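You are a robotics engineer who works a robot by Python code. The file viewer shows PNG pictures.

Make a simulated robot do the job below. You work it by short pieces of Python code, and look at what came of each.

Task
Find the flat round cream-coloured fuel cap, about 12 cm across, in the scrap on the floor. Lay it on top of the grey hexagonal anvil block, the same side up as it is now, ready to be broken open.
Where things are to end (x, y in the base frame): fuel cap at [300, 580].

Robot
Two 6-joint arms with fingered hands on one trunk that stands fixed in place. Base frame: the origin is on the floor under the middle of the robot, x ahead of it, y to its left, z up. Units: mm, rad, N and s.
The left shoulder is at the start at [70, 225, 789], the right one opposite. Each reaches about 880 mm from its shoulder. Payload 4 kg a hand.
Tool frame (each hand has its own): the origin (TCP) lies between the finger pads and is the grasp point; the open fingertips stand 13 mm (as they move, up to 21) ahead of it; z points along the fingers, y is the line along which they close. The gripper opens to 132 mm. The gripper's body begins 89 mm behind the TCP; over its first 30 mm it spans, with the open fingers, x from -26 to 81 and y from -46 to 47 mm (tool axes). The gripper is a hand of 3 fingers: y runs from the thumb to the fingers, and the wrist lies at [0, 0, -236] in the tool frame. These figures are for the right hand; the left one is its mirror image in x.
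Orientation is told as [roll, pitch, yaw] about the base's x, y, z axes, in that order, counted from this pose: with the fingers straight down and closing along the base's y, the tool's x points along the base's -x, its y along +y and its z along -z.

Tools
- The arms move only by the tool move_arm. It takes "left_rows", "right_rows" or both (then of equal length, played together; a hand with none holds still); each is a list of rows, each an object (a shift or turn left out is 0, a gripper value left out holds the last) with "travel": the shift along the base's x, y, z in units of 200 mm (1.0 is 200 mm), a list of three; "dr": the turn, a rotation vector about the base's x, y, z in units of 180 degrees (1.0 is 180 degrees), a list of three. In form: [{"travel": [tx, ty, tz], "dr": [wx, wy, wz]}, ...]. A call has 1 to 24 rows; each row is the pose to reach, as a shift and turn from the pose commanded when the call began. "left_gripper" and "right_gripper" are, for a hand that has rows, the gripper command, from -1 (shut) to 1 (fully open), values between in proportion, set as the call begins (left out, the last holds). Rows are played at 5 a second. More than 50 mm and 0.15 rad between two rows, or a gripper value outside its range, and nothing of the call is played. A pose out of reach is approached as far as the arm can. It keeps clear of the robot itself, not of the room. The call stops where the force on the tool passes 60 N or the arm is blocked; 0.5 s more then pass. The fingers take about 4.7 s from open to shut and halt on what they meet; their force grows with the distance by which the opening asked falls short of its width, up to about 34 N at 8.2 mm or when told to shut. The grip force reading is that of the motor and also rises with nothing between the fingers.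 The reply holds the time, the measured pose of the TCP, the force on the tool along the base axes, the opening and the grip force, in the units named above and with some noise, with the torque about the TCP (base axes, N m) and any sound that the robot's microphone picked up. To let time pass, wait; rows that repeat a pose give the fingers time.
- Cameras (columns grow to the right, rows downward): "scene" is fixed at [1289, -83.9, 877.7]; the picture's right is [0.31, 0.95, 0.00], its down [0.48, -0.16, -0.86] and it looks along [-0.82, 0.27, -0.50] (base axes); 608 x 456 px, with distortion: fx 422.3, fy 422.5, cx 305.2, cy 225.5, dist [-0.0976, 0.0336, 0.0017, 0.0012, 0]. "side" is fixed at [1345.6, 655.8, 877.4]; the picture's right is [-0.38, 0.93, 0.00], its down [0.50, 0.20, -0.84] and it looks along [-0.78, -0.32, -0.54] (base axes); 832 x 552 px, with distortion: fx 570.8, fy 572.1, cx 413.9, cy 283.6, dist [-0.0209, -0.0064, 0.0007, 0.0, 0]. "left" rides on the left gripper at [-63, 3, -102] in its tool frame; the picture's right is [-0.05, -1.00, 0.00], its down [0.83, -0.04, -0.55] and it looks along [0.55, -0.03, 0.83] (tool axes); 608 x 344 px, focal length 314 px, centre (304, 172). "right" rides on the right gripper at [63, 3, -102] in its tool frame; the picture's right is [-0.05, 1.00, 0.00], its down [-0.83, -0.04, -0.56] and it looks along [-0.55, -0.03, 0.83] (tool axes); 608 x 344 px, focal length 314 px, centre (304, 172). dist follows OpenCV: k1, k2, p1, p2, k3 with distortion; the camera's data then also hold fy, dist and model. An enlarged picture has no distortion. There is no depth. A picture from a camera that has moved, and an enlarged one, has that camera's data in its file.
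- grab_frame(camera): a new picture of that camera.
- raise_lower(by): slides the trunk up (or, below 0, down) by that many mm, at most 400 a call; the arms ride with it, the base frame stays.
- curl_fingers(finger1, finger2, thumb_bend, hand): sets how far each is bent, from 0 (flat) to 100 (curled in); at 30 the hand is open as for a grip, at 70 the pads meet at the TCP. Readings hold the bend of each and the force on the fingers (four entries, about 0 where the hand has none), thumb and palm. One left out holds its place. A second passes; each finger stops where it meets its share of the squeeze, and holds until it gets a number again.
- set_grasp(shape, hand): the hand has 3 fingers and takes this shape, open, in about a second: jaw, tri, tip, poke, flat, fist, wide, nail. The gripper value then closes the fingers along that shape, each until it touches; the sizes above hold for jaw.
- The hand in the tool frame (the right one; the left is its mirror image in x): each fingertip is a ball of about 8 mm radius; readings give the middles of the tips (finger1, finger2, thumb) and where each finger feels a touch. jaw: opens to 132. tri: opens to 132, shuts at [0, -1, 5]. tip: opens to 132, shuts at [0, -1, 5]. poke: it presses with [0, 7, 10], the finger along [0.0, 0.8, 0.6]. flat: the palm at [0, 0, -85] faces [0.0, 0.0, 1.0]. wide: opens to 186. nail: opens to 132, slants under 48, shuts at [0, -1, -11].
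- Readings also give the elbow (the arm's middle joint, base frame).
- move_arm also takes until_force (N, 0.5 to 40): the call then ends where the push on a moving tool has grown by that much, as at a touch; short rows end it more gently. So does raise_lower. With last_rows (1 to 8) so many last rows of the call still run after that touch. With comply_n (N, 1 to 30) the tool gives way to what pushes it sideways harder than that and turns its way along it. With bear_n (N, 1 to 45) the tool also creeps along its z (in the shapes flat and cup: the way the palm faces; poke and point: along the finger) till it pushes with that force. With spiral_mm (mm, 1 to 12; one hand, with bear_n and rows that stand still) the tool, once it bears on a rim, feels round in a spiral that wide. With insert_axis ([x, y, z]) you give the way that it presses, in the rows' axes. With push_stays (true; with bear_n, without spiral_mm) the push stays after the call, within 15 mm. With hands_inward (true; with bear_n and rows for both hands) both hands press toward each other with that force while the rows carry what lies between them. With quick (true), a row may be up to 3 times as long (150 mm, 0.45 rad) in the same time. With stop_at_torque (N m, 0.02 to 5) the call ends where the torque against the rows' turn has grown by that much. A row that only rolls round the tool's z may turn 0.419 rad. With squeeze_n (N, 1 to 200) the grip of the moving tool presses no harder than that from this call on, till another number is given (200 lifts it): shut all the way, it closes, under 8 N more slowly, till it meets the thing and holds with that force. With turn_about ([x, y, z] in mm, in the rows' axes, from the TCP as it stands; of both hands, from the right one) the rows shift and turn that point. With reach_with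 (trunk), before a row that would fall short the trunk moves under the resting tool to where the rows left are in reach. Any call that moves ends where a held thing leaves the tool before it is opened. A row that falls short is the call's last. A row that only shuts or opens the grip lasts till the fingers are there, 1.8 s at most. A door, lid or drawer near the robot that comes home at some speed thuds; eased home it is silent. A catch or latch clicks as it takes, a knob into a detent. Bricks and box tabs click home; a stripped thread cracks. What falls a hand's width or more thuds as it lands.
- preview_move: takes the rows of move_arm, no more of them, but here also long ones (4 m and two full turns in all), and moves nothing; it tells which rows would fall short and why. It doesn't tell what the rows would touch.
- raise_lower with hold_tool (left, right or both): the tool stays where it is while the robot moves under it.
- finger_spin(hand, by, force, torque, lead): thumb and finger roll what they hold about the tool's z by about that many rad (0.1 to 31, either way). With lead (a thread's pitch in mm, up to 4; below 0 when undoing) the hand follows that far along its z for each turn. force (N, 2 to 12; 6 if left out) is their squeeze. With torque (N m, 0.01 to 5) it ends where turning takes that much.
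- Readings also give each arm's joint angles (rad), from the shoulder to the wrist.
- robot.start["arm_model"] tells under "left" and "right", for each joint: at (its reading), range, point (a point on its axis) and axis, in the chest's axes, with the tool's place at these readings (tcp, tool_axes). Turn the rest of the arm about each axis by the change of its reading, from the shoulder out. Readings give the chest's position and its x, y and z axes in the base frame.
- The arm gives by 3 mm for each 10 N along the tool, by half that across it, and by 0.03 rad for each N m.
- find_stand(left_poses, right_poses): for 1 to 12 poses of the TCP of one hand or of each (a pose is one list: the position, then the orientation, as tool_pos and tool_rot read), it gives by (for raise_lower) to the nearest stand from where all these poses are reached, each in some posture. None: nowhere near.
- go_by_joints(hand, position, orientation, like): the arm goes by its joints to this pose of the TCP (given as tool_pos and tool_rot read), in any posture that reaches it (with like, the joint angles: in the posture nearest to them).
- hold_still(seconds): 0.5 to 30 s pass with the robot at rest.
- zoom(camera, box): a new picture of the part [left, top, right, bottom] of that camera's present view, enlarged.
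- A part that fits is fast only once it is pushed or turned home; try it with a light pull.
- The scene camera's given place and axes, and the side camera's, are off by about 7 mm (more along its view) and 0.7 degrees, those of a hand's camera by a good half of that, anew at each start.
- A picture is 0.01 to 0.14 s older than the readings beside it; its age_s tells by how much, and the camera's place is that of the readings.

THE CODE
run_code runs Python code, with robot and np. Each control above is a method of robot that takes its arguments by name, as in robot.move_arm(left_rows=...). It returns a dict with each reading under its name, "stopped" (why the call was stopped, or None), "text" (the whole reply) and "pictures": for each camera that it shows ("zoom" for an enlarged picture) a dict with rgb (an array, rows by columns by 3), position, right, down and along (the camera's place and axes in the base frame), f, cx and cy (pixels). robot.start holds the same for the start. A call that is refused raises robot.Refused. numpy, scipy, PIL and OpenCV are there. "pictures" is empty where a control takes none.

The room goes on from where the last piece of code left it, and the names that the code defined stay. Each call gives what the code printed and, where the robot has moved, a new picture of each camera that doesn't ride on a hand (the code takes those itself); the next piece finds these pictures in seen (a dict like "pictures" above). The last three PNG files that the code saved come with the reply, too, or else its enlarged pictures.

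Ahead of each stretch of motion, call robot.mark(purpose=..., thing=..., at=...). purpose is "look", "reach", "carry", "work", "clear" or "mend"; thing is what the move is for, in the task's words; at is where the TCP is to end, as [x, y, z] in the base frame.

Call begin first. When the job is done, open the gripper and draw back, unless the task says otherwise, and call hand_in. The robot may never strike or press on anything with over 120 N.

Request:
begin()

```text
The code runs in /workdir/runs/start0.
time: 0.0
left_tool_pos: [305.5, 331.1, 321.1]
left_tool_rot: [-0.001, -0.005, -0.001]
left_ft_force: [0.0, -0.1, -0.1]
left_ft_torque: [-0.01, 0.0, -0.02]
left_grip_width: 132.1
left_grasp_force: 0.0
left_shape: jaw
left_bend: [30.0, 30.0, 30.0]
left_finger forces: [0.0, 0.0, 0.0, 0.0, 0.0, 0.0]
left_fingertips: [[-12.0, 74.1, 5.2], [12.0, 73.6, 4.5], [0.1, -75.4, 4.3]]
left_joint angles: [2.007, 0.782, 0.0, 2.232, 0.702, 0.454, 0.185]
left_elbow: [293.0, 452.5, 860.5]
right_tool_pos: [660.8, -224.9, 567.7]
right_tool_rot: [0.001, 0.003, 0.001]
right_ft_force: [0.1, 0.6, -0.7]
right_ft_torque: [-0.02, 0.01, 0.01]
right_grip_width: 132.2
right_grasp_force: 0.0
right_shape: jaw
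right_bend: [30.0, 30.0, 30.0]
right_finger forces: [0.0, 0.0, 0.0, 0.0, 0.0, 0.0]
right_fingertips: [[11.8, 74.4, 5.1], [-12.2, 74.0, 5.3], [0.0, -74.5, 4.0]]
right_joint angles: [2.171, 0.0, 0.0, 1.119, 0.0, -1.035, -1.571]
right_elbow: [352.1, -226.3, 946.3]
trunk travel left (down, up): [-322.0, 518.0]
chest position: [15.0, -0.5, 789.1]
chest axes: [[0.9998, 0.0, -0.0191], [0.0, 1.0, 0.0], [0.0191, 0.0, 0.9998]]
at 0 s; pictures: scene, side
```

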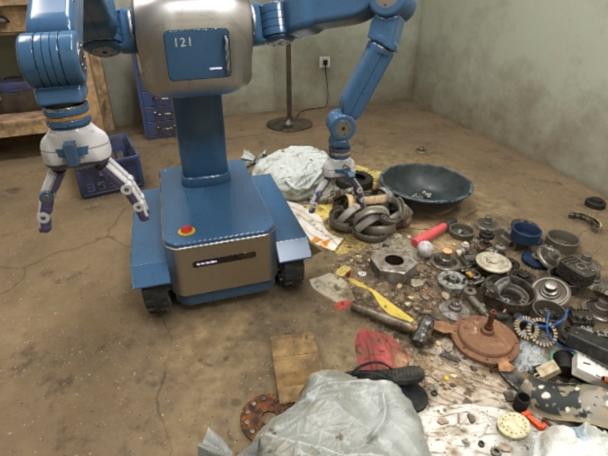

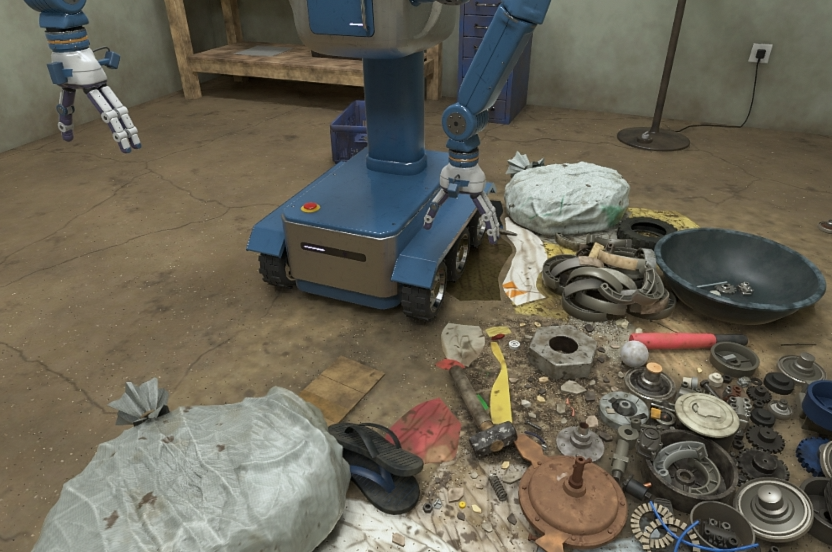

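```python
from PIL import Image
print(robot.start.keys())
for k,v in robot.start['pictures'].items():
    print(k,{a:b for a,b in v.items() if a!='rgb'})
z1=robot.zoom(camera='side',box=[640,360,780,460])
z2=robot.zoom(camera='scene',box=[440,225,545,300])
z3=robot.zoom(camera='side',box=[500,300,640,400])
for i,z in enumerate([z1,z2,z3]):
    p=z['pictures']['zoom']; print(p['rgb'].shape,{a:b for a,b in p.items() if a!='rgb'})
    Image.fromarray(p['rgb']).save(f'z{i}.png')
```

```text
dict_keys(['stopped', 'text', 'time', 'left_tool_pos', 'left_tool_rot', 'left_ft_force', 'left_ft_torque', 'left_grip_width', 'left_grasp_force', 'left_shape', 'left_bend', 'left_finger forces', 'left_fingertips', 'left_joint angles', 'left_elbow', 'right_tool_pos', 'right_tool_rot', 'right_ft_force', 'right_ft_torque', 'right_grip_width', 'right_grasp_force', 'right_shape', 'right_bend', 'right_finger forces', 'right_fingertips', 'right_joint angles', 'right_elbow', 'trunk travel left (down, up)', 'chest position', 'chest axes', 'pictures', 'arm_model'])
scene {'position': array([1289. ,  -83.9,  877.7]), 'right': array([0.308 , 0.9514, 0.    ]), 'down': array([ 0.4798, -0.1553, -0.8635]), 'along': array([-0.8215,  0.2659, -0.5043]), 'f': 422.3, 'cx': 305.2, 'cy': 225.5, 'fy': 422.5, 'dist': array([-0.0976,  0.0336,  0.0017,  0.0012,  0.    ]), 'model': 'radial', 'age_s': 0.088}
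right {'position': array([ 596.1, -222.6,  669.6]), 'right': array([5.190e-02, 9.986e-01, 3.000e-04]), 'down': array([ 0.8319, -0.0434,  0.5532]), 'along': array([ 0.5525, -0.0285, -0.833 ]), 'f': 313.8, 'cx': 304.0, 'cy': 172.0, 'age_s': 0.105}
left {'position': array([368.8, 333.6, 423. ]), 'right': array([ 0.0531, -0.9985,  0.0041]), 'down': array([-0.8318, -0.042 ,  0.5534]), 'along': array([-0.5525, -0.0327, -0.8328]), 'f': 313.8, 'cx': 304.0, 'cy': 172.0, 'age_s': 0.103}
side {'position': array([1345.6,  655.8,  877.4]), 'right': array([-0.3783,  0.9257,  0.    ]), 'down': array([ 0.4984,  0.2036, -0.8427]), 'along': array([-0.7801, -0.3188, -0.5384]), 'f': 570.8, 'cx': 413.9, 'cy': 283.6, 'fy': 572.1, 'dist': array([-0.0209, -0.0064,  0.0007,  0.    ,  0.    ]), 'model': 'radial', 'age_s': 0.088}
(550, 832, 3) {'position': array([1345.6,  655.8,  877.4]), 'right': array([-0.3783,  0.9257,  0.    ]), 'down': array([ 0.4984,  0.2036, -0.8427]), 'along': array([-0.7801, -0.3188, -0.5384]), 'f': 3096.0, 'cx': -1204.7, 'cy': -414.8, 'age_s': 0.088}
(454, 608, 3) {'position': array([1289. ,  -83.9,  877.7]), 'right': array([0.308 , 0.9514, 0.    ]), 'down': array([ 0.4798, -0.1553, -0.8635]), 'along': array([-0.8215,  0.2659, -0.5043]), 'f': 2313.7, 'cx': -745.0, 'cy': 19.8, 'age_s': 0.088}
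(550, 832, 3) {'position': array([1345.6,  655.8,  877.4]), 'right': array([-0.3783,  0.9257,  0.    ]), 'down': array([ 0.4984,  0.2036, -0.8427]), 'along': array([-0.7801, -0.3188, -0.5384]), 'f': 3135.0, 'cx': -444.2, 'cy': -89.9, 'age_s': 0.088}
at 0 s; pictures: z0.png, z1.png, z2.png
```

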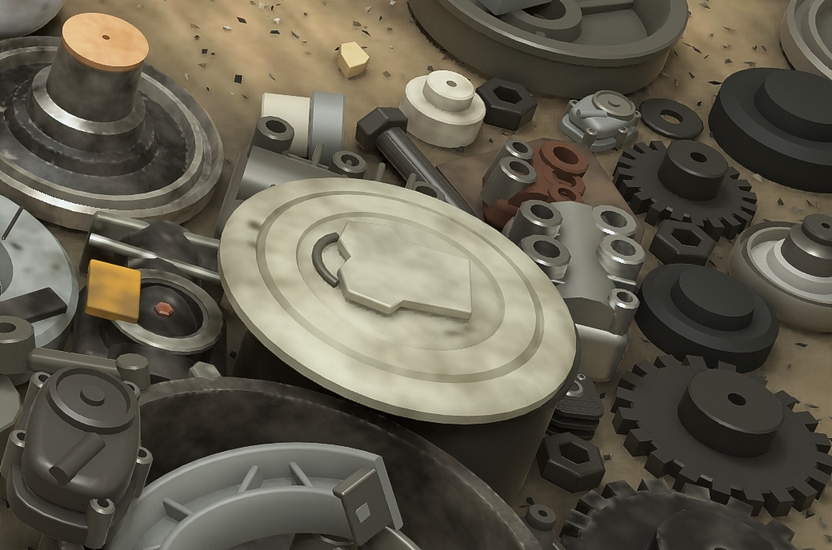

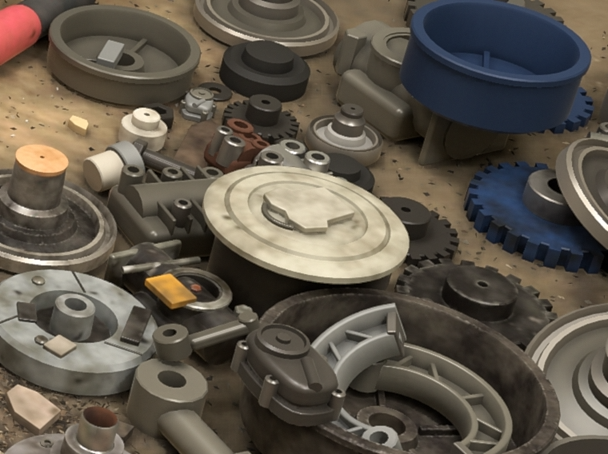

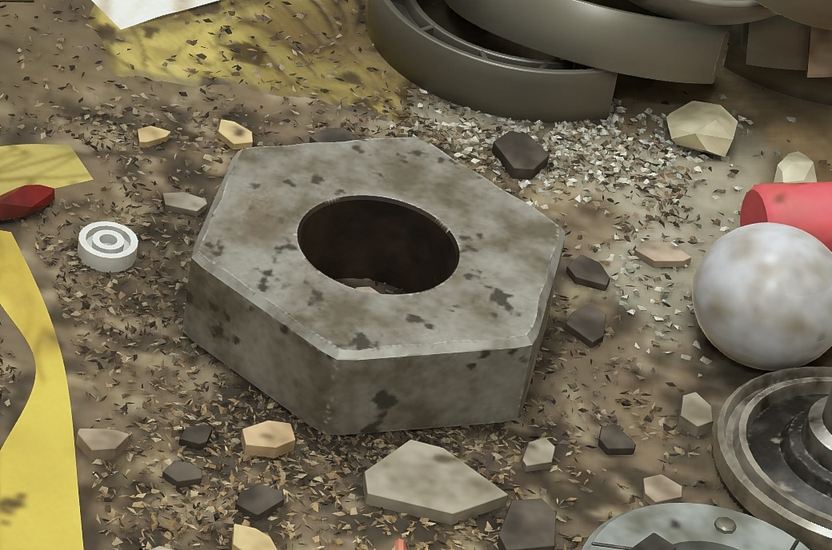

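```python
import cv2
from scipy.optimize import least_squares
def ray(p,u,v):
    if 'dist' in p:
        K=np.array([[p['f'],0,p['cx']],[0,p['fy'],p['cy']],[0,0,1]])
        x,y=cv2.undistortPoints(np.array([[[u,v]]],float),K,np.array(p['dist']))[0,0]
    else:
        x=(u-p['cx'])/p['f'];y=(v-p['cy'])/p['f']
    d=p['along']+x*p['right']+y*p['down']
    return np.array(p['position'],float),d/np.linalg.norm(d)
def onz(p,u,v,z):
    o,d=ray(p,u,v);return o+d*(z-o[2])/d[2]
def proj(p,X):
    d=np.array(X,float)-p['position'];z=d@p['along']
    return np.stack([p['cx']+p['f']*(d@p['right'])/z,p['cy']+p['f']*(d@p['down'])/z],-1)
def tri(*obs):
    A=np.zeros((3,3));b=np.zeros(3);R=[]
    for p,u,v in obs:
        o,d=ray(p,u,v);M=np.eye(3)-np.outer(d,d);A+=M;b+=M@o;R.append((M,o))
    X=np.linalg.solve(A,b)
    return X.round(1),[round(np.linalg.norm(M@(X-o)),1) for M,o in R]
P1,P2,P3=[z['pictures']['zoom'] for z in (z1,z2,z3)]
print(tri((P1,398,298),(P2,306,224)))
print(tri((P1,471,318),(P2,354,213)),tri((P1,388,312),(P2,304,230)))
z4=robot.zoom(camera='scene',box=[345,225,445,300]);P4=z4['pictures']['zoom']
z5=robot.zoom(camera='scene',box=[465,381,565,456]);P5=z5['pictures']['zoom']
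z6=robot.zoom(camera='side',box=[560,320,832,552]);P6=z6['pictures']['zoom']
Image.fromarray(P4['rgb']).save('a.png');Image.fromarray(P5['rgb']).save('b.png');Image.fromarray(P6['rgb']).save('c.png')
```

```text
(array([380. , 888.4,  54.2]), [np.float64(1.5), np.float64(1.5)])
(array([394. , 908.8,  66.5]), [np.float64(0.7), np.float64(0.7)]) (array([382.4, 886.3,  50.3]), [np.float64(0.2), np.float64(0.2)])
at 0 s; pictures: a.png, b.png, c.png
```

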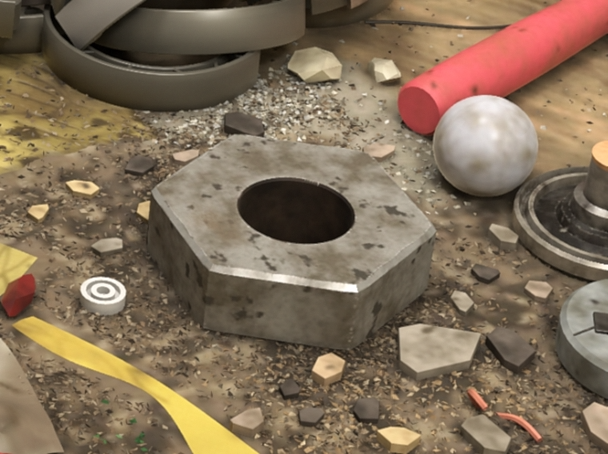

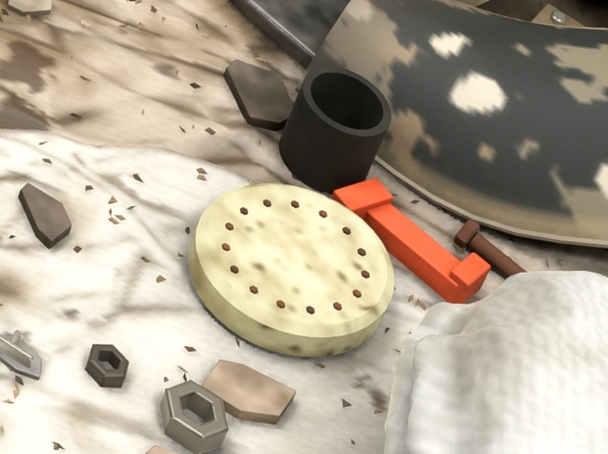

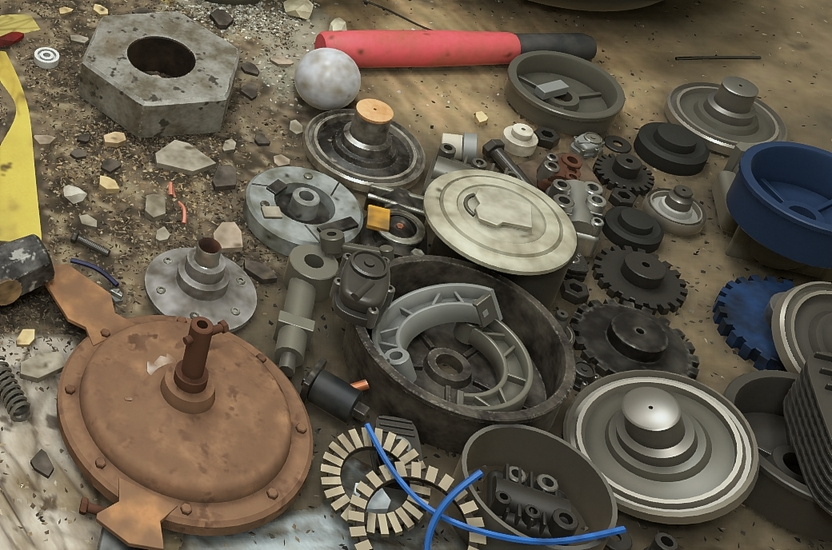

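```python
print('other disc', onz(P5,192,250,15), onz(P5,393,285,15), np.linalg.norm(onz(P5,192,250,15)-onz(P5,393,285,15)))
def outline(p,c,thr,seed):
    im=p['rgb'].astype(float)
    g=im.mean(2)
    m=((g>thr)&((im[...,0]-im[...,2])>12)&(abs(im[...,0]-im[...,1])<22)).astype(np.uint8)
    m=cv2.morphologyEx(m,cv2.MORPH_OPEN,np.ones((5,5),np.uint8))
    n,lab=cv2.connectedComponents(m)
    m=(lab==lab[seed[1],seed[0]]).astype(np.uint8)
    cs,_=cv2.findContours(m,cv2.RETR_EXTERNAL,cv2.CHAIN_APPROX_NONE)
    return max(cs,key=len)[:,0,:]
c1=outline(P1,None,105,(500,380));c2=outline(P2,None,135,(350,265))
for i,(p,c) in enumerate([(P1,c1),(P2,c2)]):
    im=p['rgb'].copy();im[c[:,1],c[:,0]]=[255,0,0]
    print(cv2.fitEllipse(c))
    Image.fromarray(im).resize((im.shape[1]*3//2,im.shape[0]*3//2)).save(f'o{i}.png')
```

```text
other disc [873.39220815 510.9972431   15.        ] [910.62672536 576.85588163  15.        ] 75.65559821050472
((392.1591491699219, 294.26025390625), (213.55606079101562, 382.6302490234375), 113.01461791992188)
((306.1546630859375, 221.43048095703125), (102.87376403808594, 208.41835021972656), 104.84798431396484)
at 0 s; pictures: o0.png, o1.png
```

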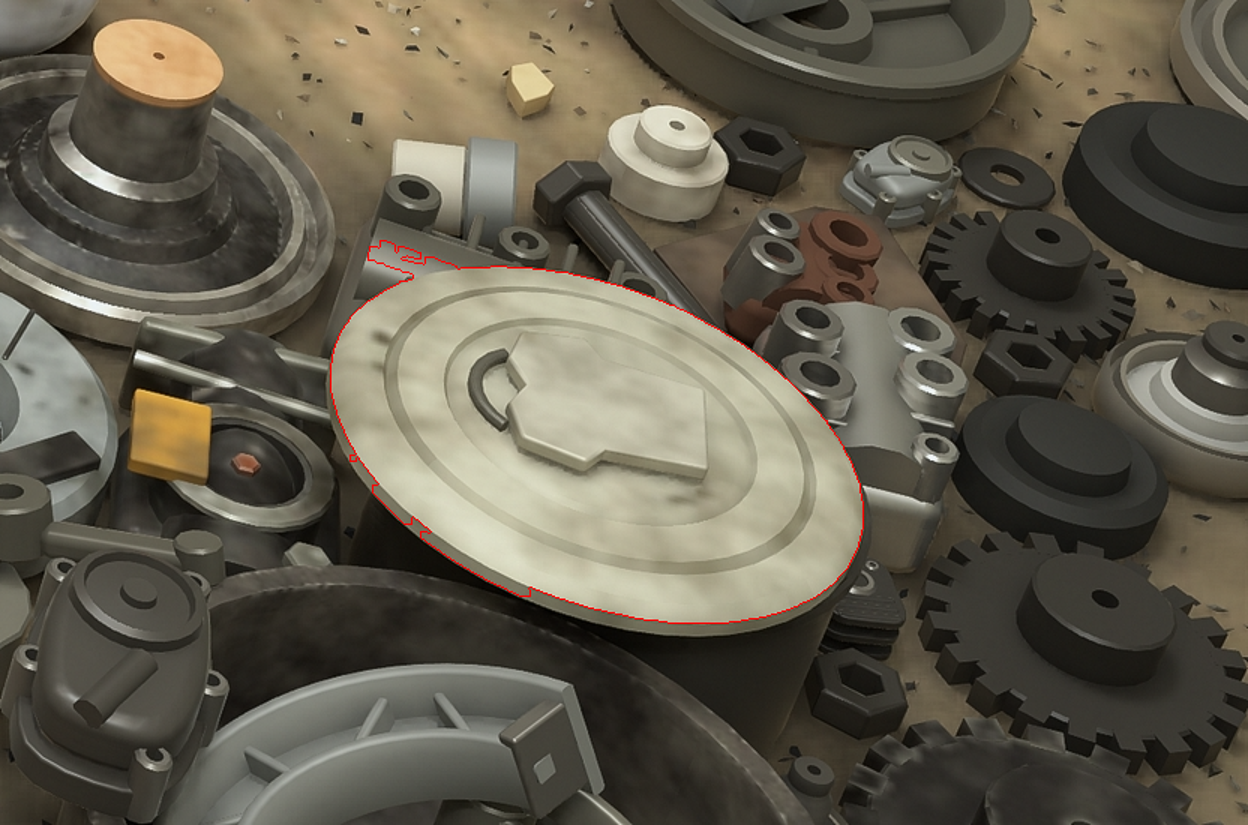

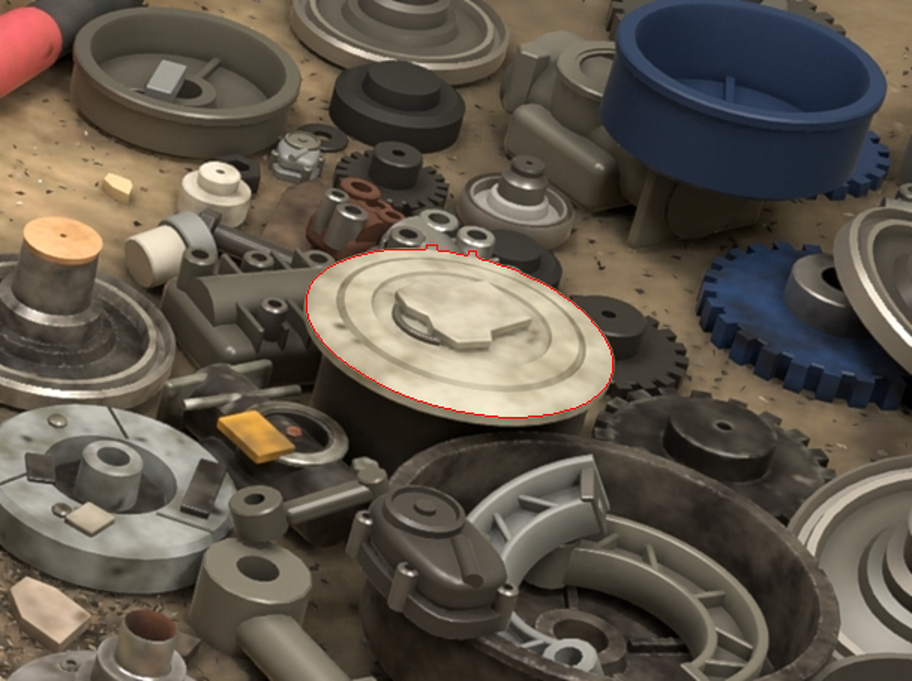

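```python
def rays(p,c):
    d=p['along'][None]+((c[:,0]-p['cx'])/p['f'])[:,None]*p['right']+((c[:,1]-p['cy'])/p['f'])[:,None]*p['down']
    return d
def cres(q,p,c):
    C=q[:3];n=np.array([q[3],q[4],1]);n/=np.linalg.norm(n)
    d=rays(p,c);o=p['position'];t=((C-o)@n)/(d@n);X=o+t[:,None]*d
    return np.linalg.norm(X-C,axis=1)-q[5]
r=least_squares(lambda q:np.r_[cres(q,P1,c1),cres(q,P2,c2)],[390,890,60,0,0,60],loss='cauchy',f_scale=0.7)
print(r.x,np.median(abs(r.fun)))
for p,c in [(P1,c1),(P2,c2)]:
    r1=least_squares(lambda q:cres(np.r_[q,r.x[5]],p,c),r.x[:5],loss='cauchy',f_scale=0.3);print(r1.x,np.median(abs(r1.fun)))
# anvil
print('hole',tri((P3,379,244),(P4,296,210)))
for a,b in [((193,258),(208,272)),((337,358),(358,291)),((533,346),(436,232)),((565,230),(366,153)),((416,138),(231,136)),((240,149),(150,196))]:
    print(tri((P3,*a),(P4,*b)))
print('bottom',tri((P3,329,434),(P4,353,348)),tri((P3,184,332),(P4,203,327)))
```

```text
[ 3.79048611e+02  8.86602893e+02  5.69865160e+01  3.33637301e-02
 -7.41763541e-03  5.86751202e+01] 0.702622404349686
[ 3.80914038e+02  8.86020577e+02  5.97655137e+01  8.11308231e-03
 -1.03431103e-02] 0.19754310866690972
[ 3.73900363e+02  8.93925171e+02  5.02632998e+01  1.11731212e-02
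 -6.53997743e-03] 0.2795168565269357
hole (array([236. , 583.2,  33.9]), [np.float64(0.0), np.float64(0.0)])
(array([269. , 510.7,  28.9]), [np.float64(0.1), np.float64(0.1)])
(array([314.2, 580. ,  31.6]), [np.float64(0.2), np.float64(0.2)])
(array([274.4, 653.3,  29.4]), [np.float64(0.4), np.float64(0.4)])
(array([190.1, 655.8,  29.6]), [np.float64(0.0), np.float64(0.0)])
(array([150.4, 585.3,  31.6]), [np.float64(0.2), np.float64(0.2)])
(array([187.5, 513.4,  28.9]), [np.float64(1.8), np.float64(1.8)])
bottom (array([314.4, 582.1,  -8.7]), [np.float64(0.3), np.float64(0.3)]) (array([269.4, 511.4, -10.8]), [np.float64(0.8), np.float64(0.8)])
at 0 s; pictures: none, as the robot has not moved
```

```python
L0=robot.grab_frame(camera='left')['pictures']['left']
R0=robot.grab_frame(camera='right')['pictures']['right']
LZ=robot.zoom(camera='left',box=[0,100,220,300])['pictures']['zoom']
Image.fromarray(L0['rgb']).resize((1216,688)).save('a.png');Image.fromarray(R0['rgb']).save('b.png');Image.fromarray(LZ['rgb']).save('c.png')
print({a:b for a,b in LZ.items() if a!='rgb'})
print(robot.start['arm_model']['left'])
```

```text
{'position': array([368.8, 333.6, 423. ]), 'right': array([ 0.0531, -0.9985,  0.0041]), 'down': array([-0.8318, -0.042 ,  0.5534]), 'along': array([-0.5525, -0.0327, -0.8328]), 'f': 539.7, 'cx': 522.9, 'cy': 123.8, 'age_s': 0.103}
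{'at': [2.00783, 0.78191, 0.0, 2.23297, 0.70145, 0.45431, 0.18448], 'range': [[-1.15192, 2.96706], [-0.40143, 2.56563], [0.0, 0.0], [0.03491, 2.51327], [-2.86234, 2.86234], [-2.00713, 2.00713], [-3.00197, 3.00197]], 'point': [[54.9, 155.0, 1.4], [54.9, 225.0, 1.4], [116.5, 293.2, 31.7], [273.6, 452.3, 75.3], [292.3, 424.9, -25.3], [282.7, 331.4, -219.6], [284.9, 331.3, -274.5]], 'axis': [[0.0, -1.0, 0.0], [-0.4405, 0.0, 0.8977], [0.0, 0.0, 0.0], [-0.6326, 0.7095, -0.3104], [0.0442, 0.4332, 0.9002], [0.9822, -0.1834, 0.04], [-0.0403, 0.0021, 0.9992]], 'slides': [False, False, False, False, False, False, False], 'tcp': [292.3, 330.9, -455.7], 'tool_axes': [[-0.9992, 0.0, -0.0403], [0.0001, 1.0, -0.0021], [0.0403, -0.0021, -0.9992]]}
at 0 s; pictures: a.png, b.png, c.png
```

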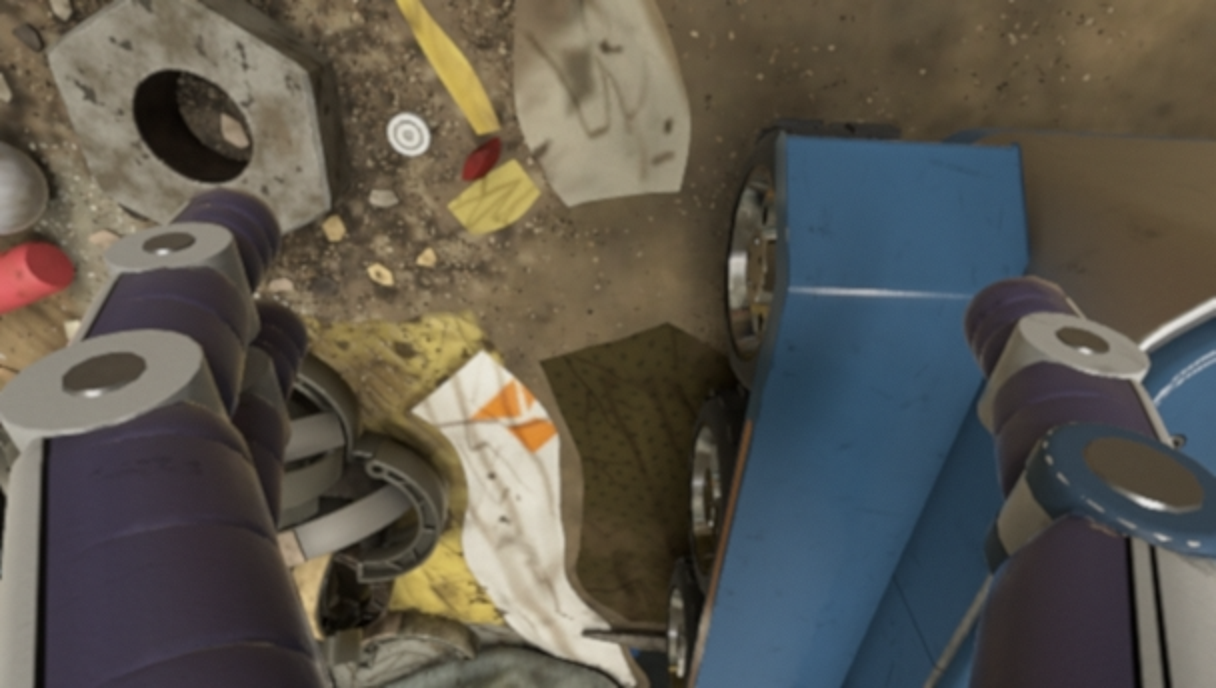

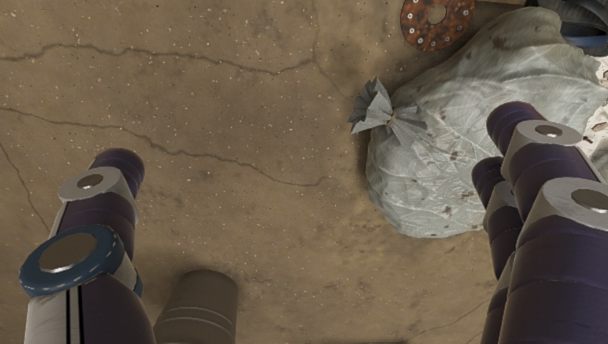

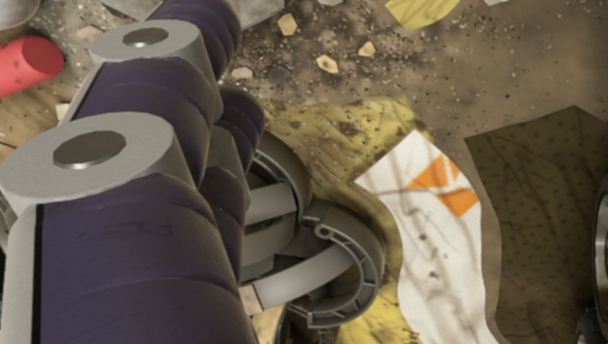

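```python
LZ=robot.zoom(camera='left',box=[0,0,280,158])['pictures']['zoom']
Image.fromarray(LZ['rgb']).resize((1216,688)).save('c.png')
for z in (30,40,50): print(z,onz(L0,96.3,62.5,z),onz(P3,379,244,z),onz(P4,296,210,z))
print(tri((L0,96.3,62.5),(P3,379,244),(P4,296,210)))
print('bearing',tri((L0,204,67),(P3,108,239),(P4,103,290)), onz(L0,204,67,8),onz(P3,108,239,8),onz(P4,103,290,8))
print(tri((L0,166.5,113.5),(P3,235,131),(P4,143,209)))
print(tri((L0,189.5,137),(P3,235,131),(P4,83,187)))
print(tri((L0,213.5,128.5),(P3,153,134),(P4,39,210)))
```

```text
30 [255.17744736 579.21008055  30.        ] [230.82345845 582.89639195  30.        ] [231.18721694 586.3139298   30.        ]
40 [258.06860646 572.96046018  40.        ] [243.9787162  583.75671303  40.        ] [243.66583889 578.40766662  40.        ]
50 [260.95976556 566.71083981  50.        ] [257.13397395 584.61703411  50.        ] [256.14446085 570.50140344  50.        ]
(array([252.5, 577.6,  42.8]), [np.float64(7.6), np.float64(7.3), np.float64(4.6)])
bearing (array([244.5, 462. ,   6.5]), [np.float64(7.5), np.float64(7.4), np.float64(4.0)]) [250.28061539 455.5619228    8.        ] [243.68477719 469.40235559   8.        ] [240.9688236  460.43305577   8.        ]
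(array([190.8, 507.5,  30.6]), [np.float64(2.0), np.float64(10.0), np.float64(8.1)])
(array([ 1.362e+02,  4.980e+02, -2.000e-01]), [np.float64(7.1), np.float64(6.2), np.float64(3.3)])
(array([152.1, 461.7,  -0. ]), [np.float64(8.3), np.float64(7.2), np.float64(4.0)])
at 0 s; pictures: c.png
```

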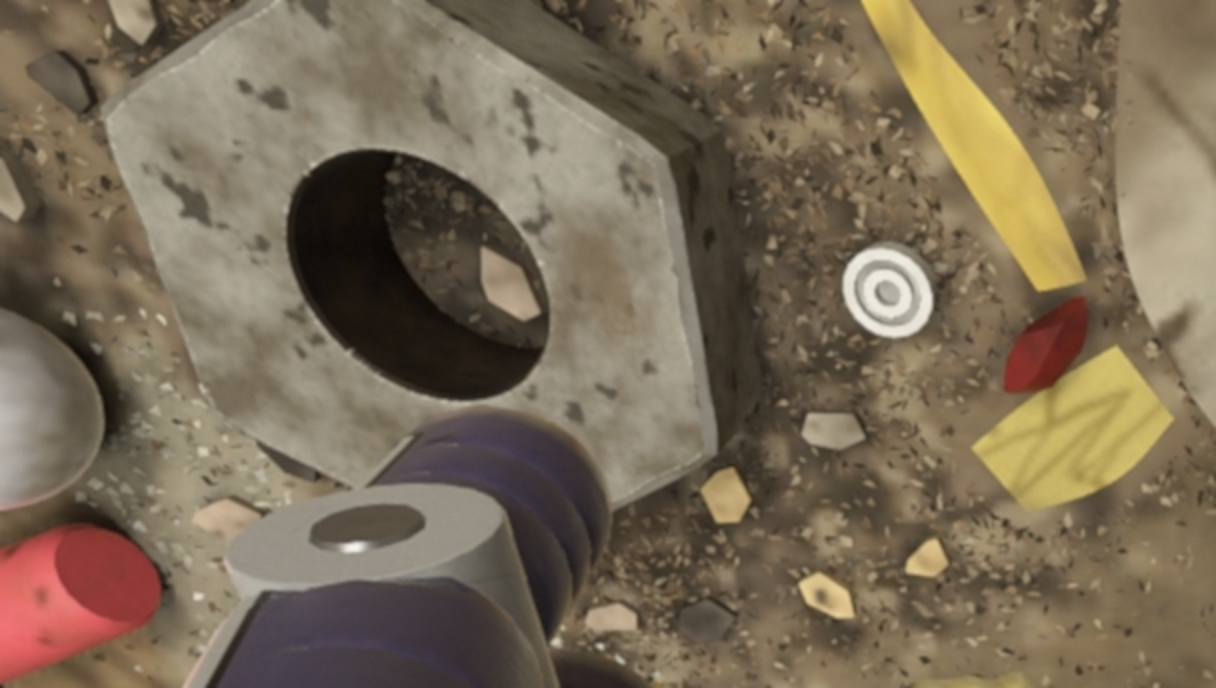

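```python
def gam(im,g=0.5): return (255*(im/255.)**g).astype(np.uint8)
Image.fromarray(gam(P1['rgb'])).resize((1248,825),Image.BICUBIC).save('a.png')
Image.fromarray(gam(P2['rgb'])[120:400,120:500]).resize((1140,840),Image.BICUBIC).save('b.png')
print('drum',onz(P6,460,338,50), onz(P6,352,310,50),onz(P6,574,370,50))
for yaw in (0,0.3,-0.3):
    print(yaw,robot.find_stand(left_poses=[[397,878,60,0,0,yaw],[397,878,200,0,0,yaw],[270,578,45,0,0,yaw]])['text'])
print(robot.preview_move(left_rows=[{'travel':[0.5,2.73,0]}])['text'])
print(robot.preview_move(left_rows=[{'travel':[0.5,2.73,-0.7]}])['text'])
print(robot.preview_move(left_rows=[{'travel':[0.5,2.73,-0.7]},{'travel':[0.46,2.73,-1.3]}])['text'])
```

```text
drum [518.85551716 857.95547502  50.        ] [521.48023035 779.06993745  50.        ] [518.68049722 937.38661726  50.        ]
0 by: None
0.3 by: None
-0.3 by: None
left hand would fall short: row 1 (row 1: joint 4 at its end (1 is at the shoulder); short by 202.0 mm and 0.0 rad; no clear posture reaches the last pose from here; with reach_with the robot looks for a place from which the rows are in reach)
left fingertips at the last pose, as now bent (base frame): [[416.0, 951.0, 318.0], [392.0, 951.0, 317.0], [404.0, 802.0, 319.0]]
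left hand would fall short: row 1 (row 1: joint 4 at its end (1 is at the shoulder); short by 299.0 mm and 0.0 rad; no clear posture reaches the last pose from here; with reach_with the robot looks for a place from which the rows are in reach)
left fingertips at the last pose, as now bent (base frame): [[416.0, 951.0, 178.0], [392.0, 951.0, 177.0], [404.0, 802.0, 179.0]]
left hand would fall short: row 1, 2 (row 1: joint 4 at its end (1 is at the shoulder); short by 299.0 mm and 0.0 rad; no clear posture reaches the last pose from here; with reach_with the robot looks for a place from which the rows are in reach)
left fingertips at the last pose, as now bent (base frame): [[408.0, 951.0, 58.0], [384.0, 951.0, 57.0], [396.0, 802.0, 59.0]]
at 0 s; pictures: scene, side, a.png, b.png
```

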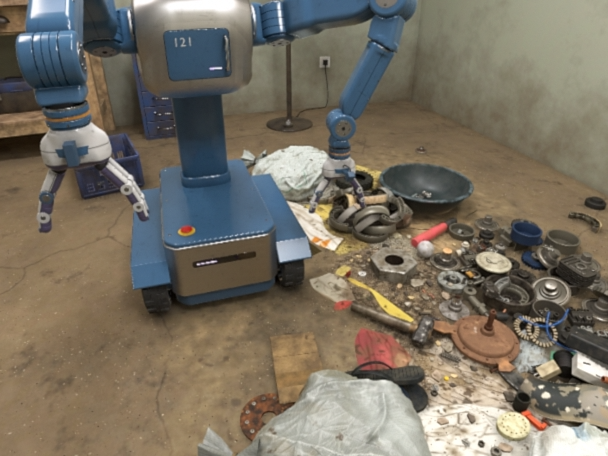

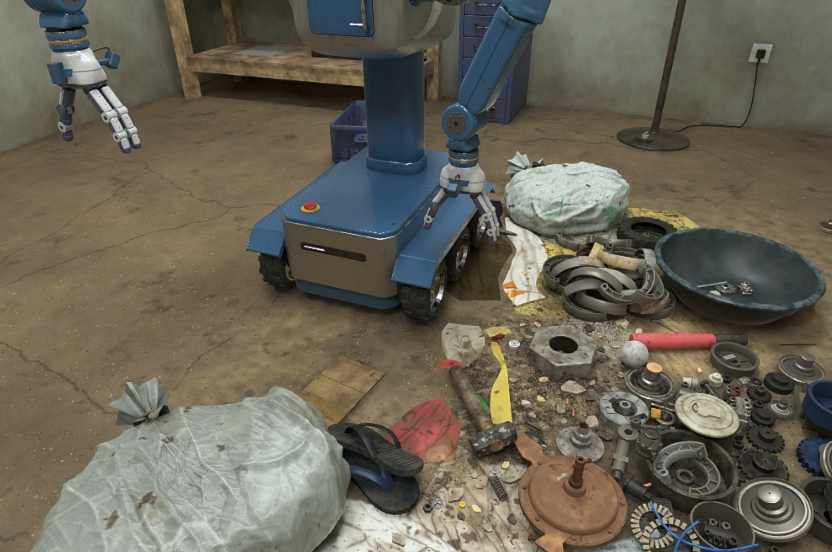

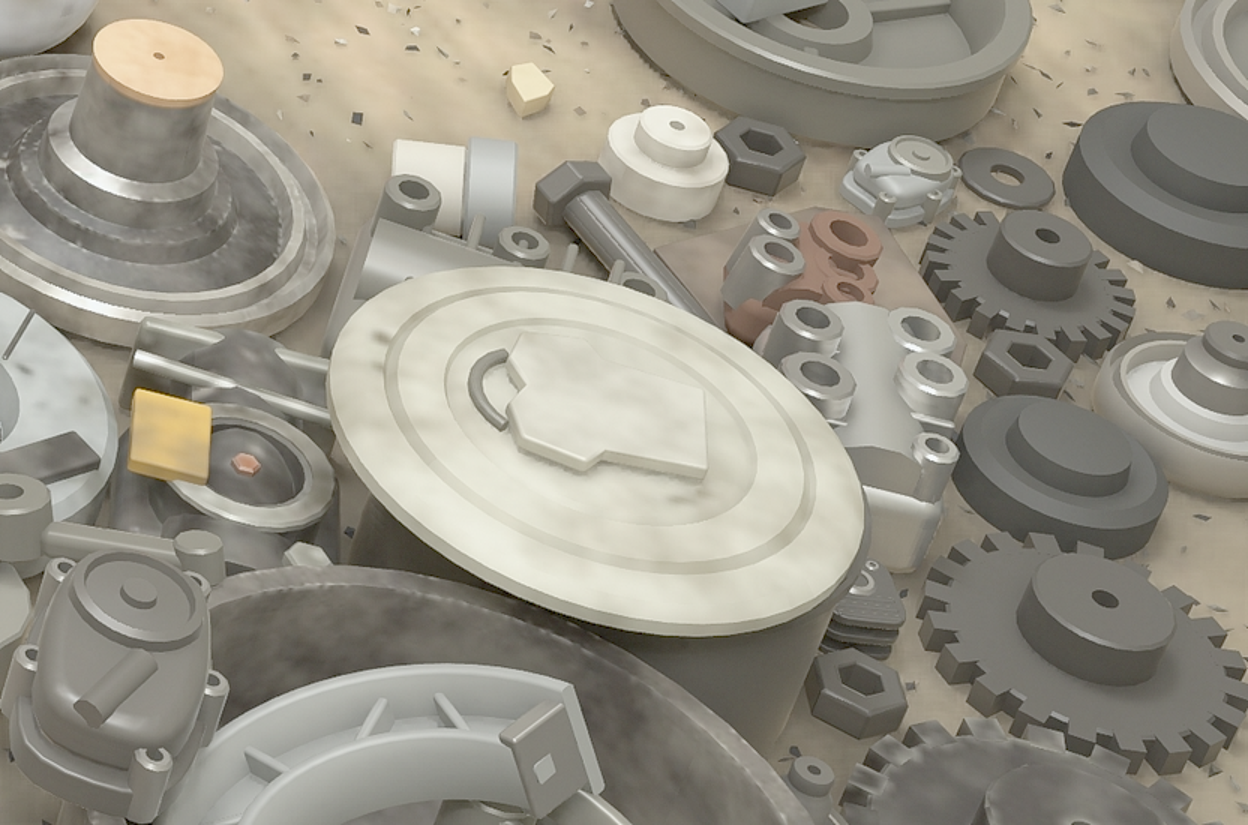

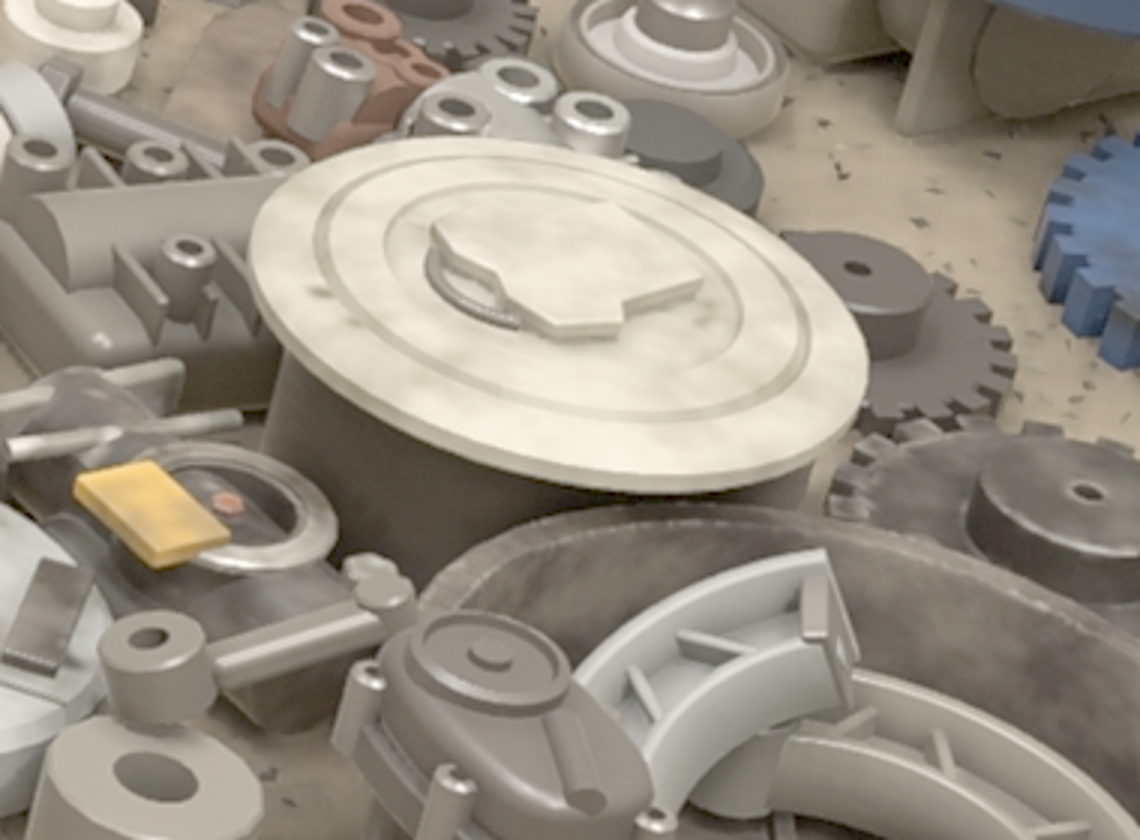

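```python
S=robot.start
from scipy.spatial.transform import Rotation as Rot
R00=np.diag([-1.,1,-1])
def toolR(rpy): return Rot.from_euler('xyz',rpy).as_matrix()@R00
def tips(rd,h): return np.array(rd[h+'_tool_pos'])+np.array(rd[h+'_fingertips'])@toolR(rd[h+'_tool_rot']).T
Z={}
ims=[]
for cam,h,box in [('side','left',[400,165,540,258]),('side','right',[30,75,170,168]),('scene','left',[285,150,387,226]),('scene','right',[25,150,165,255])]:
    p=robot.zoom(camera=cam,box=box)['pictures']['zoom'];Z[cam,h]=p
    im=p['rgb'].copy()
    for t in tips(S,h):
        uv=proj(p,t);rad=8*p['f']/((t-p['position'])@p['along'])
        print(cam,h,t.round(1),uv.round(1),round(rad,1))
        cv2.circle(im,tuple(int(round(a)) for a in uv),int(round(rad)),(0,255,0),1)
    ims.append(im)
Image.fromarray(ims[0]).save('a.png');Image.fromarray(ims[1]).save('b.png');Image.fromarray(np.hstack(ims[2:])).save('c.png')
```

```text
side left [317.6 405.2 315.9] [530.4 444.2] 22.8
side left [293.6 404.7 316.5] [547.8 413. ] 22.4
side left [305.3 255.7 316.9] [146.4 354.3] 21.7
side right [ 648.9 -150.5  562.7] [608.1 384.1] 27.1
side right [ 672.9 -150.9  562.4] [543.8 409.7] 27.6
side right [ 660.9 -299.4  563.6] [205.4 333.4] 26.1
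scene left [317.6 405.2 315.9] [463.1 333.2] 16.5
scene left [293.6 404.7 316.5] [441.8 310.8] 16.3
scene left [305.3 255.7 316.9] [162.7 365.1] 16.9
scene right [ 648.9 -150.5  562.7] [515.2 262.3] 20.3
scene right [ 672.9 -150.9  562.4] [513.5 291.3] 21.0
scene right [ 660.9 -299.4  563.6] [ 82.6 334.3] 22.0
at 0 s; pictures: a.png, b.png, c.png
```

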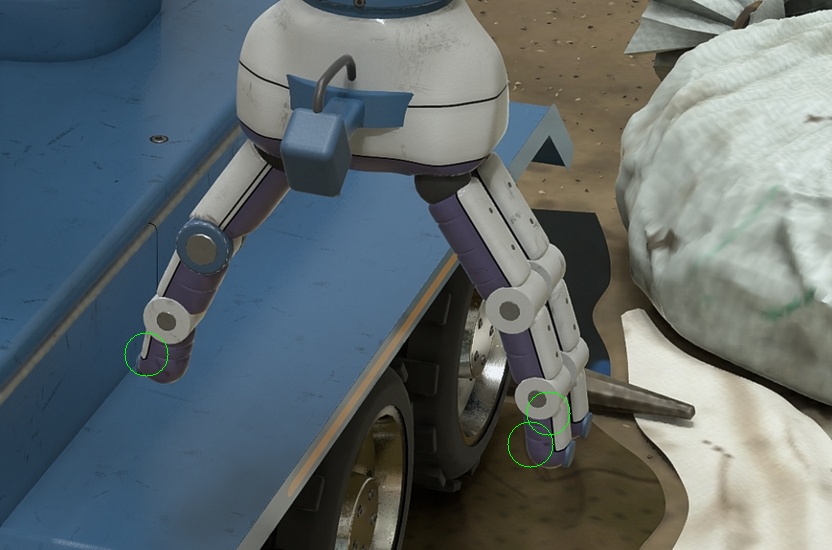

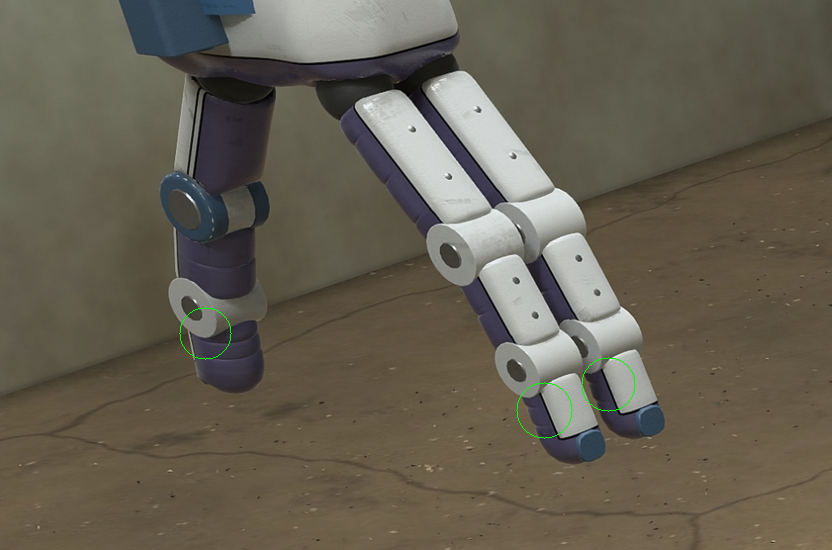

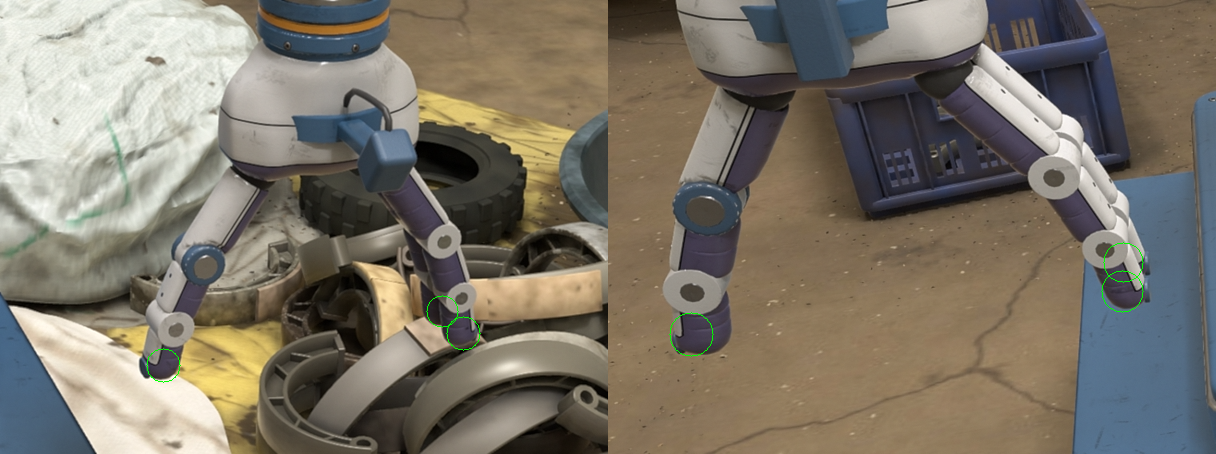

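```python
def adj(p,q):
    R=Rot.from_rotvec(q[3:6]).as_matrix();n=dict(p)
    n['position']=p['position']+q[:3]
    for k in('right','down','along'): n[k]=R@p[k]
    return n
def adjh(p,q):
    B=np.stack([p['right'],p['down'],p['along']],1)
    return adj(p,np.r_[B@q[:3],B@q[3:6]])
def A(p,name,q):
    return adj(p,q[:6]) if name=='side' else adj(p,q[6:12]) if name=='scene' else adjh(p,q[12:18])
known=[]
for (cam,h),uvs in {('side','left'):[(549,446),(566,415),(165,360)],('side','right'):[(632,410),(569,436),(232,364)],('scene','left'):[(462,333),(441,311),(162,364)],('scene','right'):[(514,258),(512,287),(92,329)]}.items():
    for t,uv in zip(tips(S,h),uvs): known.append((cam,Z[cam,h],t,uv,3.))
LZ2=LZ
ties=[
 ([('left',LZ,(209.5,137)),('side',P3,(379,244)),('scene',P4,(296,210))],None),
 ([('left',LZ,(444,146)),('side',P3,(108,239)),('scene',P4,(103,290))],None),
 ([('left',LZ,(336,79)),('side',P3,(192,259)),('scene',P4,(208,272))],None),
 ([('left',LZ,(52,56)),('side',P3,(533,346)),('scene',P4,(436,232))],None),
 ([('left',LZ,(359,228)),('side',P3,(238,150)),('scene',P4,(150,196))],None),
 ([('left',LZ,(361,66)),('side',P3,(184,332)),('scene',P4,(203,327))],0),
 ([('side',P3,(329,434)),('scene',P4,(353,348))],0),
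 ([('left',LZ,(413,298)),('side',P3,(235,131)),('scene',P4,(83,187))],None),
 ([('left',LZ,(463,279)),('side',P3,(153,134)),('scene',P4,(39,210))],None),
 ([('side',P1,(397,299)),('scene',P2,(306,222))],None),
]
def BA(known,ties):
    X0=[tri(*[(p,*uv) for _,p,uv in o])[0] for o,_ in ties]
    def res(v):
        q=v[:18];r=[q[0:3]/5,q[3:6]/0.008,q[6:9]/5,q[9:12]/0.008,q[12:15]/2.5,q[15:18]/0.0045]
        for cam,p,t,uv,s in known: r.append((proj(A(p,cam,q),t)-uv)/s)
        for i,(o,z) in enumerate(ties):
            X=v[18+3*i:21+3*i]
            for cam,p,uv in o: r.append((proj(A(p,cam,q),X)-uv)/2.)
            if z is not None: r.append([(X[2]-z)/1.5])
        return np.concatenate(r)
    r=least_squares(res,np.r_[np.zeros(18),np.ravel(X0)],loss='soft_l1',x_scale='jac')
    return r.x[:18],r.x[18:].reshape(-1,3),r
q,X,r=BA(known,ties)
np.set_printoptions(suppress=True,precision=3,linewidth=150)
print(q.reshape(3,6));print(X);print(r.fun.round(1))
p1,p2,p6=A(P1,'side',q),A(P2,'scene',q),A(P6,'side',q)
r=least_squares(lambda v:np.r_[cres(v,p1,c1),cres(v,p2,c2)],[390,890,60,0,0,60],loss='cauchy',f_scale=0.7);print('cap',r.x,np.median(abs(r.fun)))
# drum beneath: tangent lines
def tang(p,uv,C):
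    o,d=ray(p,*uv);d=d[:2]/np.linalg.norm(d[:2]);w=C-o[:2];return abs(w[0]*d[1]-w[1]*d[0])
T=[(p2,(215,236.7)),(p2,(207.3,266.7)),(p2,(390.7,275)),(p2,(388.3,288)),(p1,(243,333)),(p1,(232,373)),(p1,(553,408)),(p1,(520,497))]
r=least_squares(lambda v:[tang(p,uv,v[:2])-v[2] for p,uv in T],[390,880,50]);print('under',r.x,r.fun,'lip',tang(p1,(581,353),r.x[:2]))
# big drum outer rim
b1=np.array([(140,394),(190,379),(240,377),(320,390),(400,423),(470,470),(530,533)]);b2=np.array([(262,316),(285,298),(330,288),(400,294),(470,321),(530,365),(557,410),(553,445)]);b6=np.array([(575,370),(560,405),(520,422),(460,416),(400,385),(362,345)])
r=least_squares(lambda v:np.concatenate([cres(np.r_[v[:3],0,0,v[3]],p,b) for p,b in[(p1,b1),(p2,b2),(p6,b6)]]),[520,860,50,80]);print('big',r.x,r.fun.round(1))
```

```text
[[ 0.862  1.67   1.126 -0.011 -0.002  0.002]
 [ 7.024  1.938  1.892 -0.001  0.     0.002]
 [-3.489  2.136  2.08  -0.004 -0.001 -0.001]]
[[253.53  574.432  44.235]
 [245.18  459.203   7.473]
 [285.908 502.431  39.144]
 [290.405 644.116  39.368]
 [204.361 505.076  39.772]
 [285.88  503.179  -0.111]
 [329.189 573.427   0.685]
 [139.633 493.933   3.325]
 [155.037 458.614   2.994]
 [395.454 875.959  63.419]]
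[ 0.2  0.3  0.2 -1.4 -0.3  0.2  1.4  0.4  0.4 -0.2  0.   0.3 -1.4  0.9  0.8 -0.8 -0.2 -0.2  0.2  0.6  0.3  0.5  0.1  0.5 -0.2 -0.1 -0.3 -0.1  0.2
 -0.2 -0.5 -1.1 -0.5 -1.2 -0.3 -0.8  0.9  0.2  1.   0.1 -0.9  0.2 -0.1  0.5 -0.4  0.1  0.6  0.2 -0.3  0.1 -0.1 -0.2 -0.1  0.4 -0.5  0.4 -0.4  0.
  0.1  0.2  0.8 -0.5  0.3 -0.2  0.4 -0.4  0.2 -0.3  0.   0.7 -0.3 -2.2 -0.2  0.1 -0.  -0.5  0.2  0.7 -0.1  0.3 -0.  -0.3  0.5  0.5  0.  -0.3  0.1
  0.  -0.2 -0.2 -0.3  0.2 -0.1 -0.3  0.1  0.6  0.1 -0.3  0.1  0.5]
cap [395.316 874.151  66.292   0.011  -0.003  57.804] 0.299390053884629
under [391.066 884.409  50.178] [ 0.143  0.173 -0.238  0.574  0.223 -0.548 -0.766  0.439] lip 50.763371486237304
big [511.197 850.891  41.799  80.911] [-2.  -0.   0.9  2.   1.5  0.5 -0.5 -1.9 -0.2  0.7  1.2 -1.3 -2.1 -0.1  2.9 -1.  -0.5  0.1  0.4 -0.4  0.2]
at 0 s; pictures: none, as the robot has not moved
```

```python
for a,b in [((615,217),(292,146)),((540,213),(272,157)),((620,247),(317,157)),((274,128),(133,170)),((348,160),(171,172)),((274,128),(182,203)),((348,160),(133,170)),((425,192),(171,172)),((92,396),(283,338)),((115,290),(171,288)),((358,470),(397,304)),((738,399),(481,284))]:
    print(a,b,tri((p1,*a),(p2,*b)))
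o,d=ray(p1,581,350);t=((np.array([391,884.4])-o[:2])@d[:2])/(d[:2]@d[:2]);print('under top',o+t*d)
print('knot',tri((R0,378,112),(A(S['pictures']['side'],'side',q),142,402)))
def Rtool(yaw,tilt):
    return Rot.from_euler('xyz',[0,-np.radians(tilt),np.radians(yaw)]).as_matrix()@R00
def rpy(R): return Rot.from_matrix(R@R00.T).as_euler('xyz')
print(Rtool(63,35))
capC=np.array([395,874,63.])
for yaw in (40,50,63,75,90):
    out=[]
    for tilt in (26,30,32,34,36,40,45):
        R=Rtool(yaw,tilt);p=capC+4*R[:,2]
        out.append((tilt,robot.find_stand(left_poses=[list(p)+list(rpy(R))])['text']))
    print(yaw,out)
```

```text
(615, 217) (292, 146) (array([287.1, 960.7,  35. ]), [np.float64(0.9), np.float64(0.9)])
(540, 213) (272, 157) (array([300.5, 933.1,  39.9]), [np.float64(0.4), np.float64(0.4)])
(620, 247) (317, 157) (array([311.3, 959. ,  41.5]), [np.float64(0.4), np.float64(0.4)])
(274, 128) (133, 170) (array([282.6, 840.3,  37. ]), [np.float64(0.0), np.float64(0.0)])
(348, 160) (171, 172) (array([285.7, 868.2,  32. ]), [np.float64(0.3), np.float64(0.3)])
(274, 128) (182, 203) (array([332.9, 832.1,  61. ]), [np.float64(12.4), np.float64(12.4)])
(348, 160) (133, 170) (array([244.5, 876.2,   2.4]), [np.float64(2.3), np.float64(2.3)])
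(425, 192) (171, 172) (array([246.8, 906. ,  -3.4]), [np.float64(1.8), np.float64(1.8)])
(92, 396) (283, 338) (array([495.3, 776.1,  74.1]), [np.float64(0.0), np.float64(0.0)])
(115, 290) (171, 288) (array([394.2, 787.2,  33.6]), [np.float64(0.2), np.float64(0.2)])
(358, 470) (397, 304) (array([489.1, 860.9,  70.2]), [np.float64(2.6), np.float64(2.6)])
(738, 399) (481, 284) (array([426.5, 977.7,  48.7]), [np.float64(26.2), np.float64(26.2)])
under top [405.164 932.82   69.116]
knot (array([ 828.7, -102.9,  138. ]), [np.float64(3.6), np.float64(3.6)])
[[-0.372 -0.891  0.26 ]
 [-0.73   0.454  0.511]
 [-0.574  0.    -0.819]]
40 [(26, 'by: None'), (30, 'by: None'), (32, 'by: None'), (34, 'by: None'), (36, 'by: None'), (40, 'by: None'), (45, 'by: None')]
50 [(26, 'by: None'), (30, 'by: None'), (32, 'by: None'), (34, 'by: None'), (36, 'by: None'), (40, 'by: None'), (45, 'by: None')]
63 [(26, 'by: None'), (30, 'by: None'), (32, 'by: None'), (34, 'by: None'), (36, 'by: None'), (40, 'by: None'), (45, 'by: None')]
75 [(26, 'by: None'), (30, 'by: None'), (32, 'by: None'), (34, 'by: None'), (36, 'by: None'), (40, 'by: None'), (45, 'by: None')]
90 [(26, 'by: None'), (30, 'by: None'), (32, 'by: None'), (34, 'by: None'), (36, 'by: None'), (40, 'by: None'), (45, 'by: None')]
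at 0 s; pictures: scene, side
```

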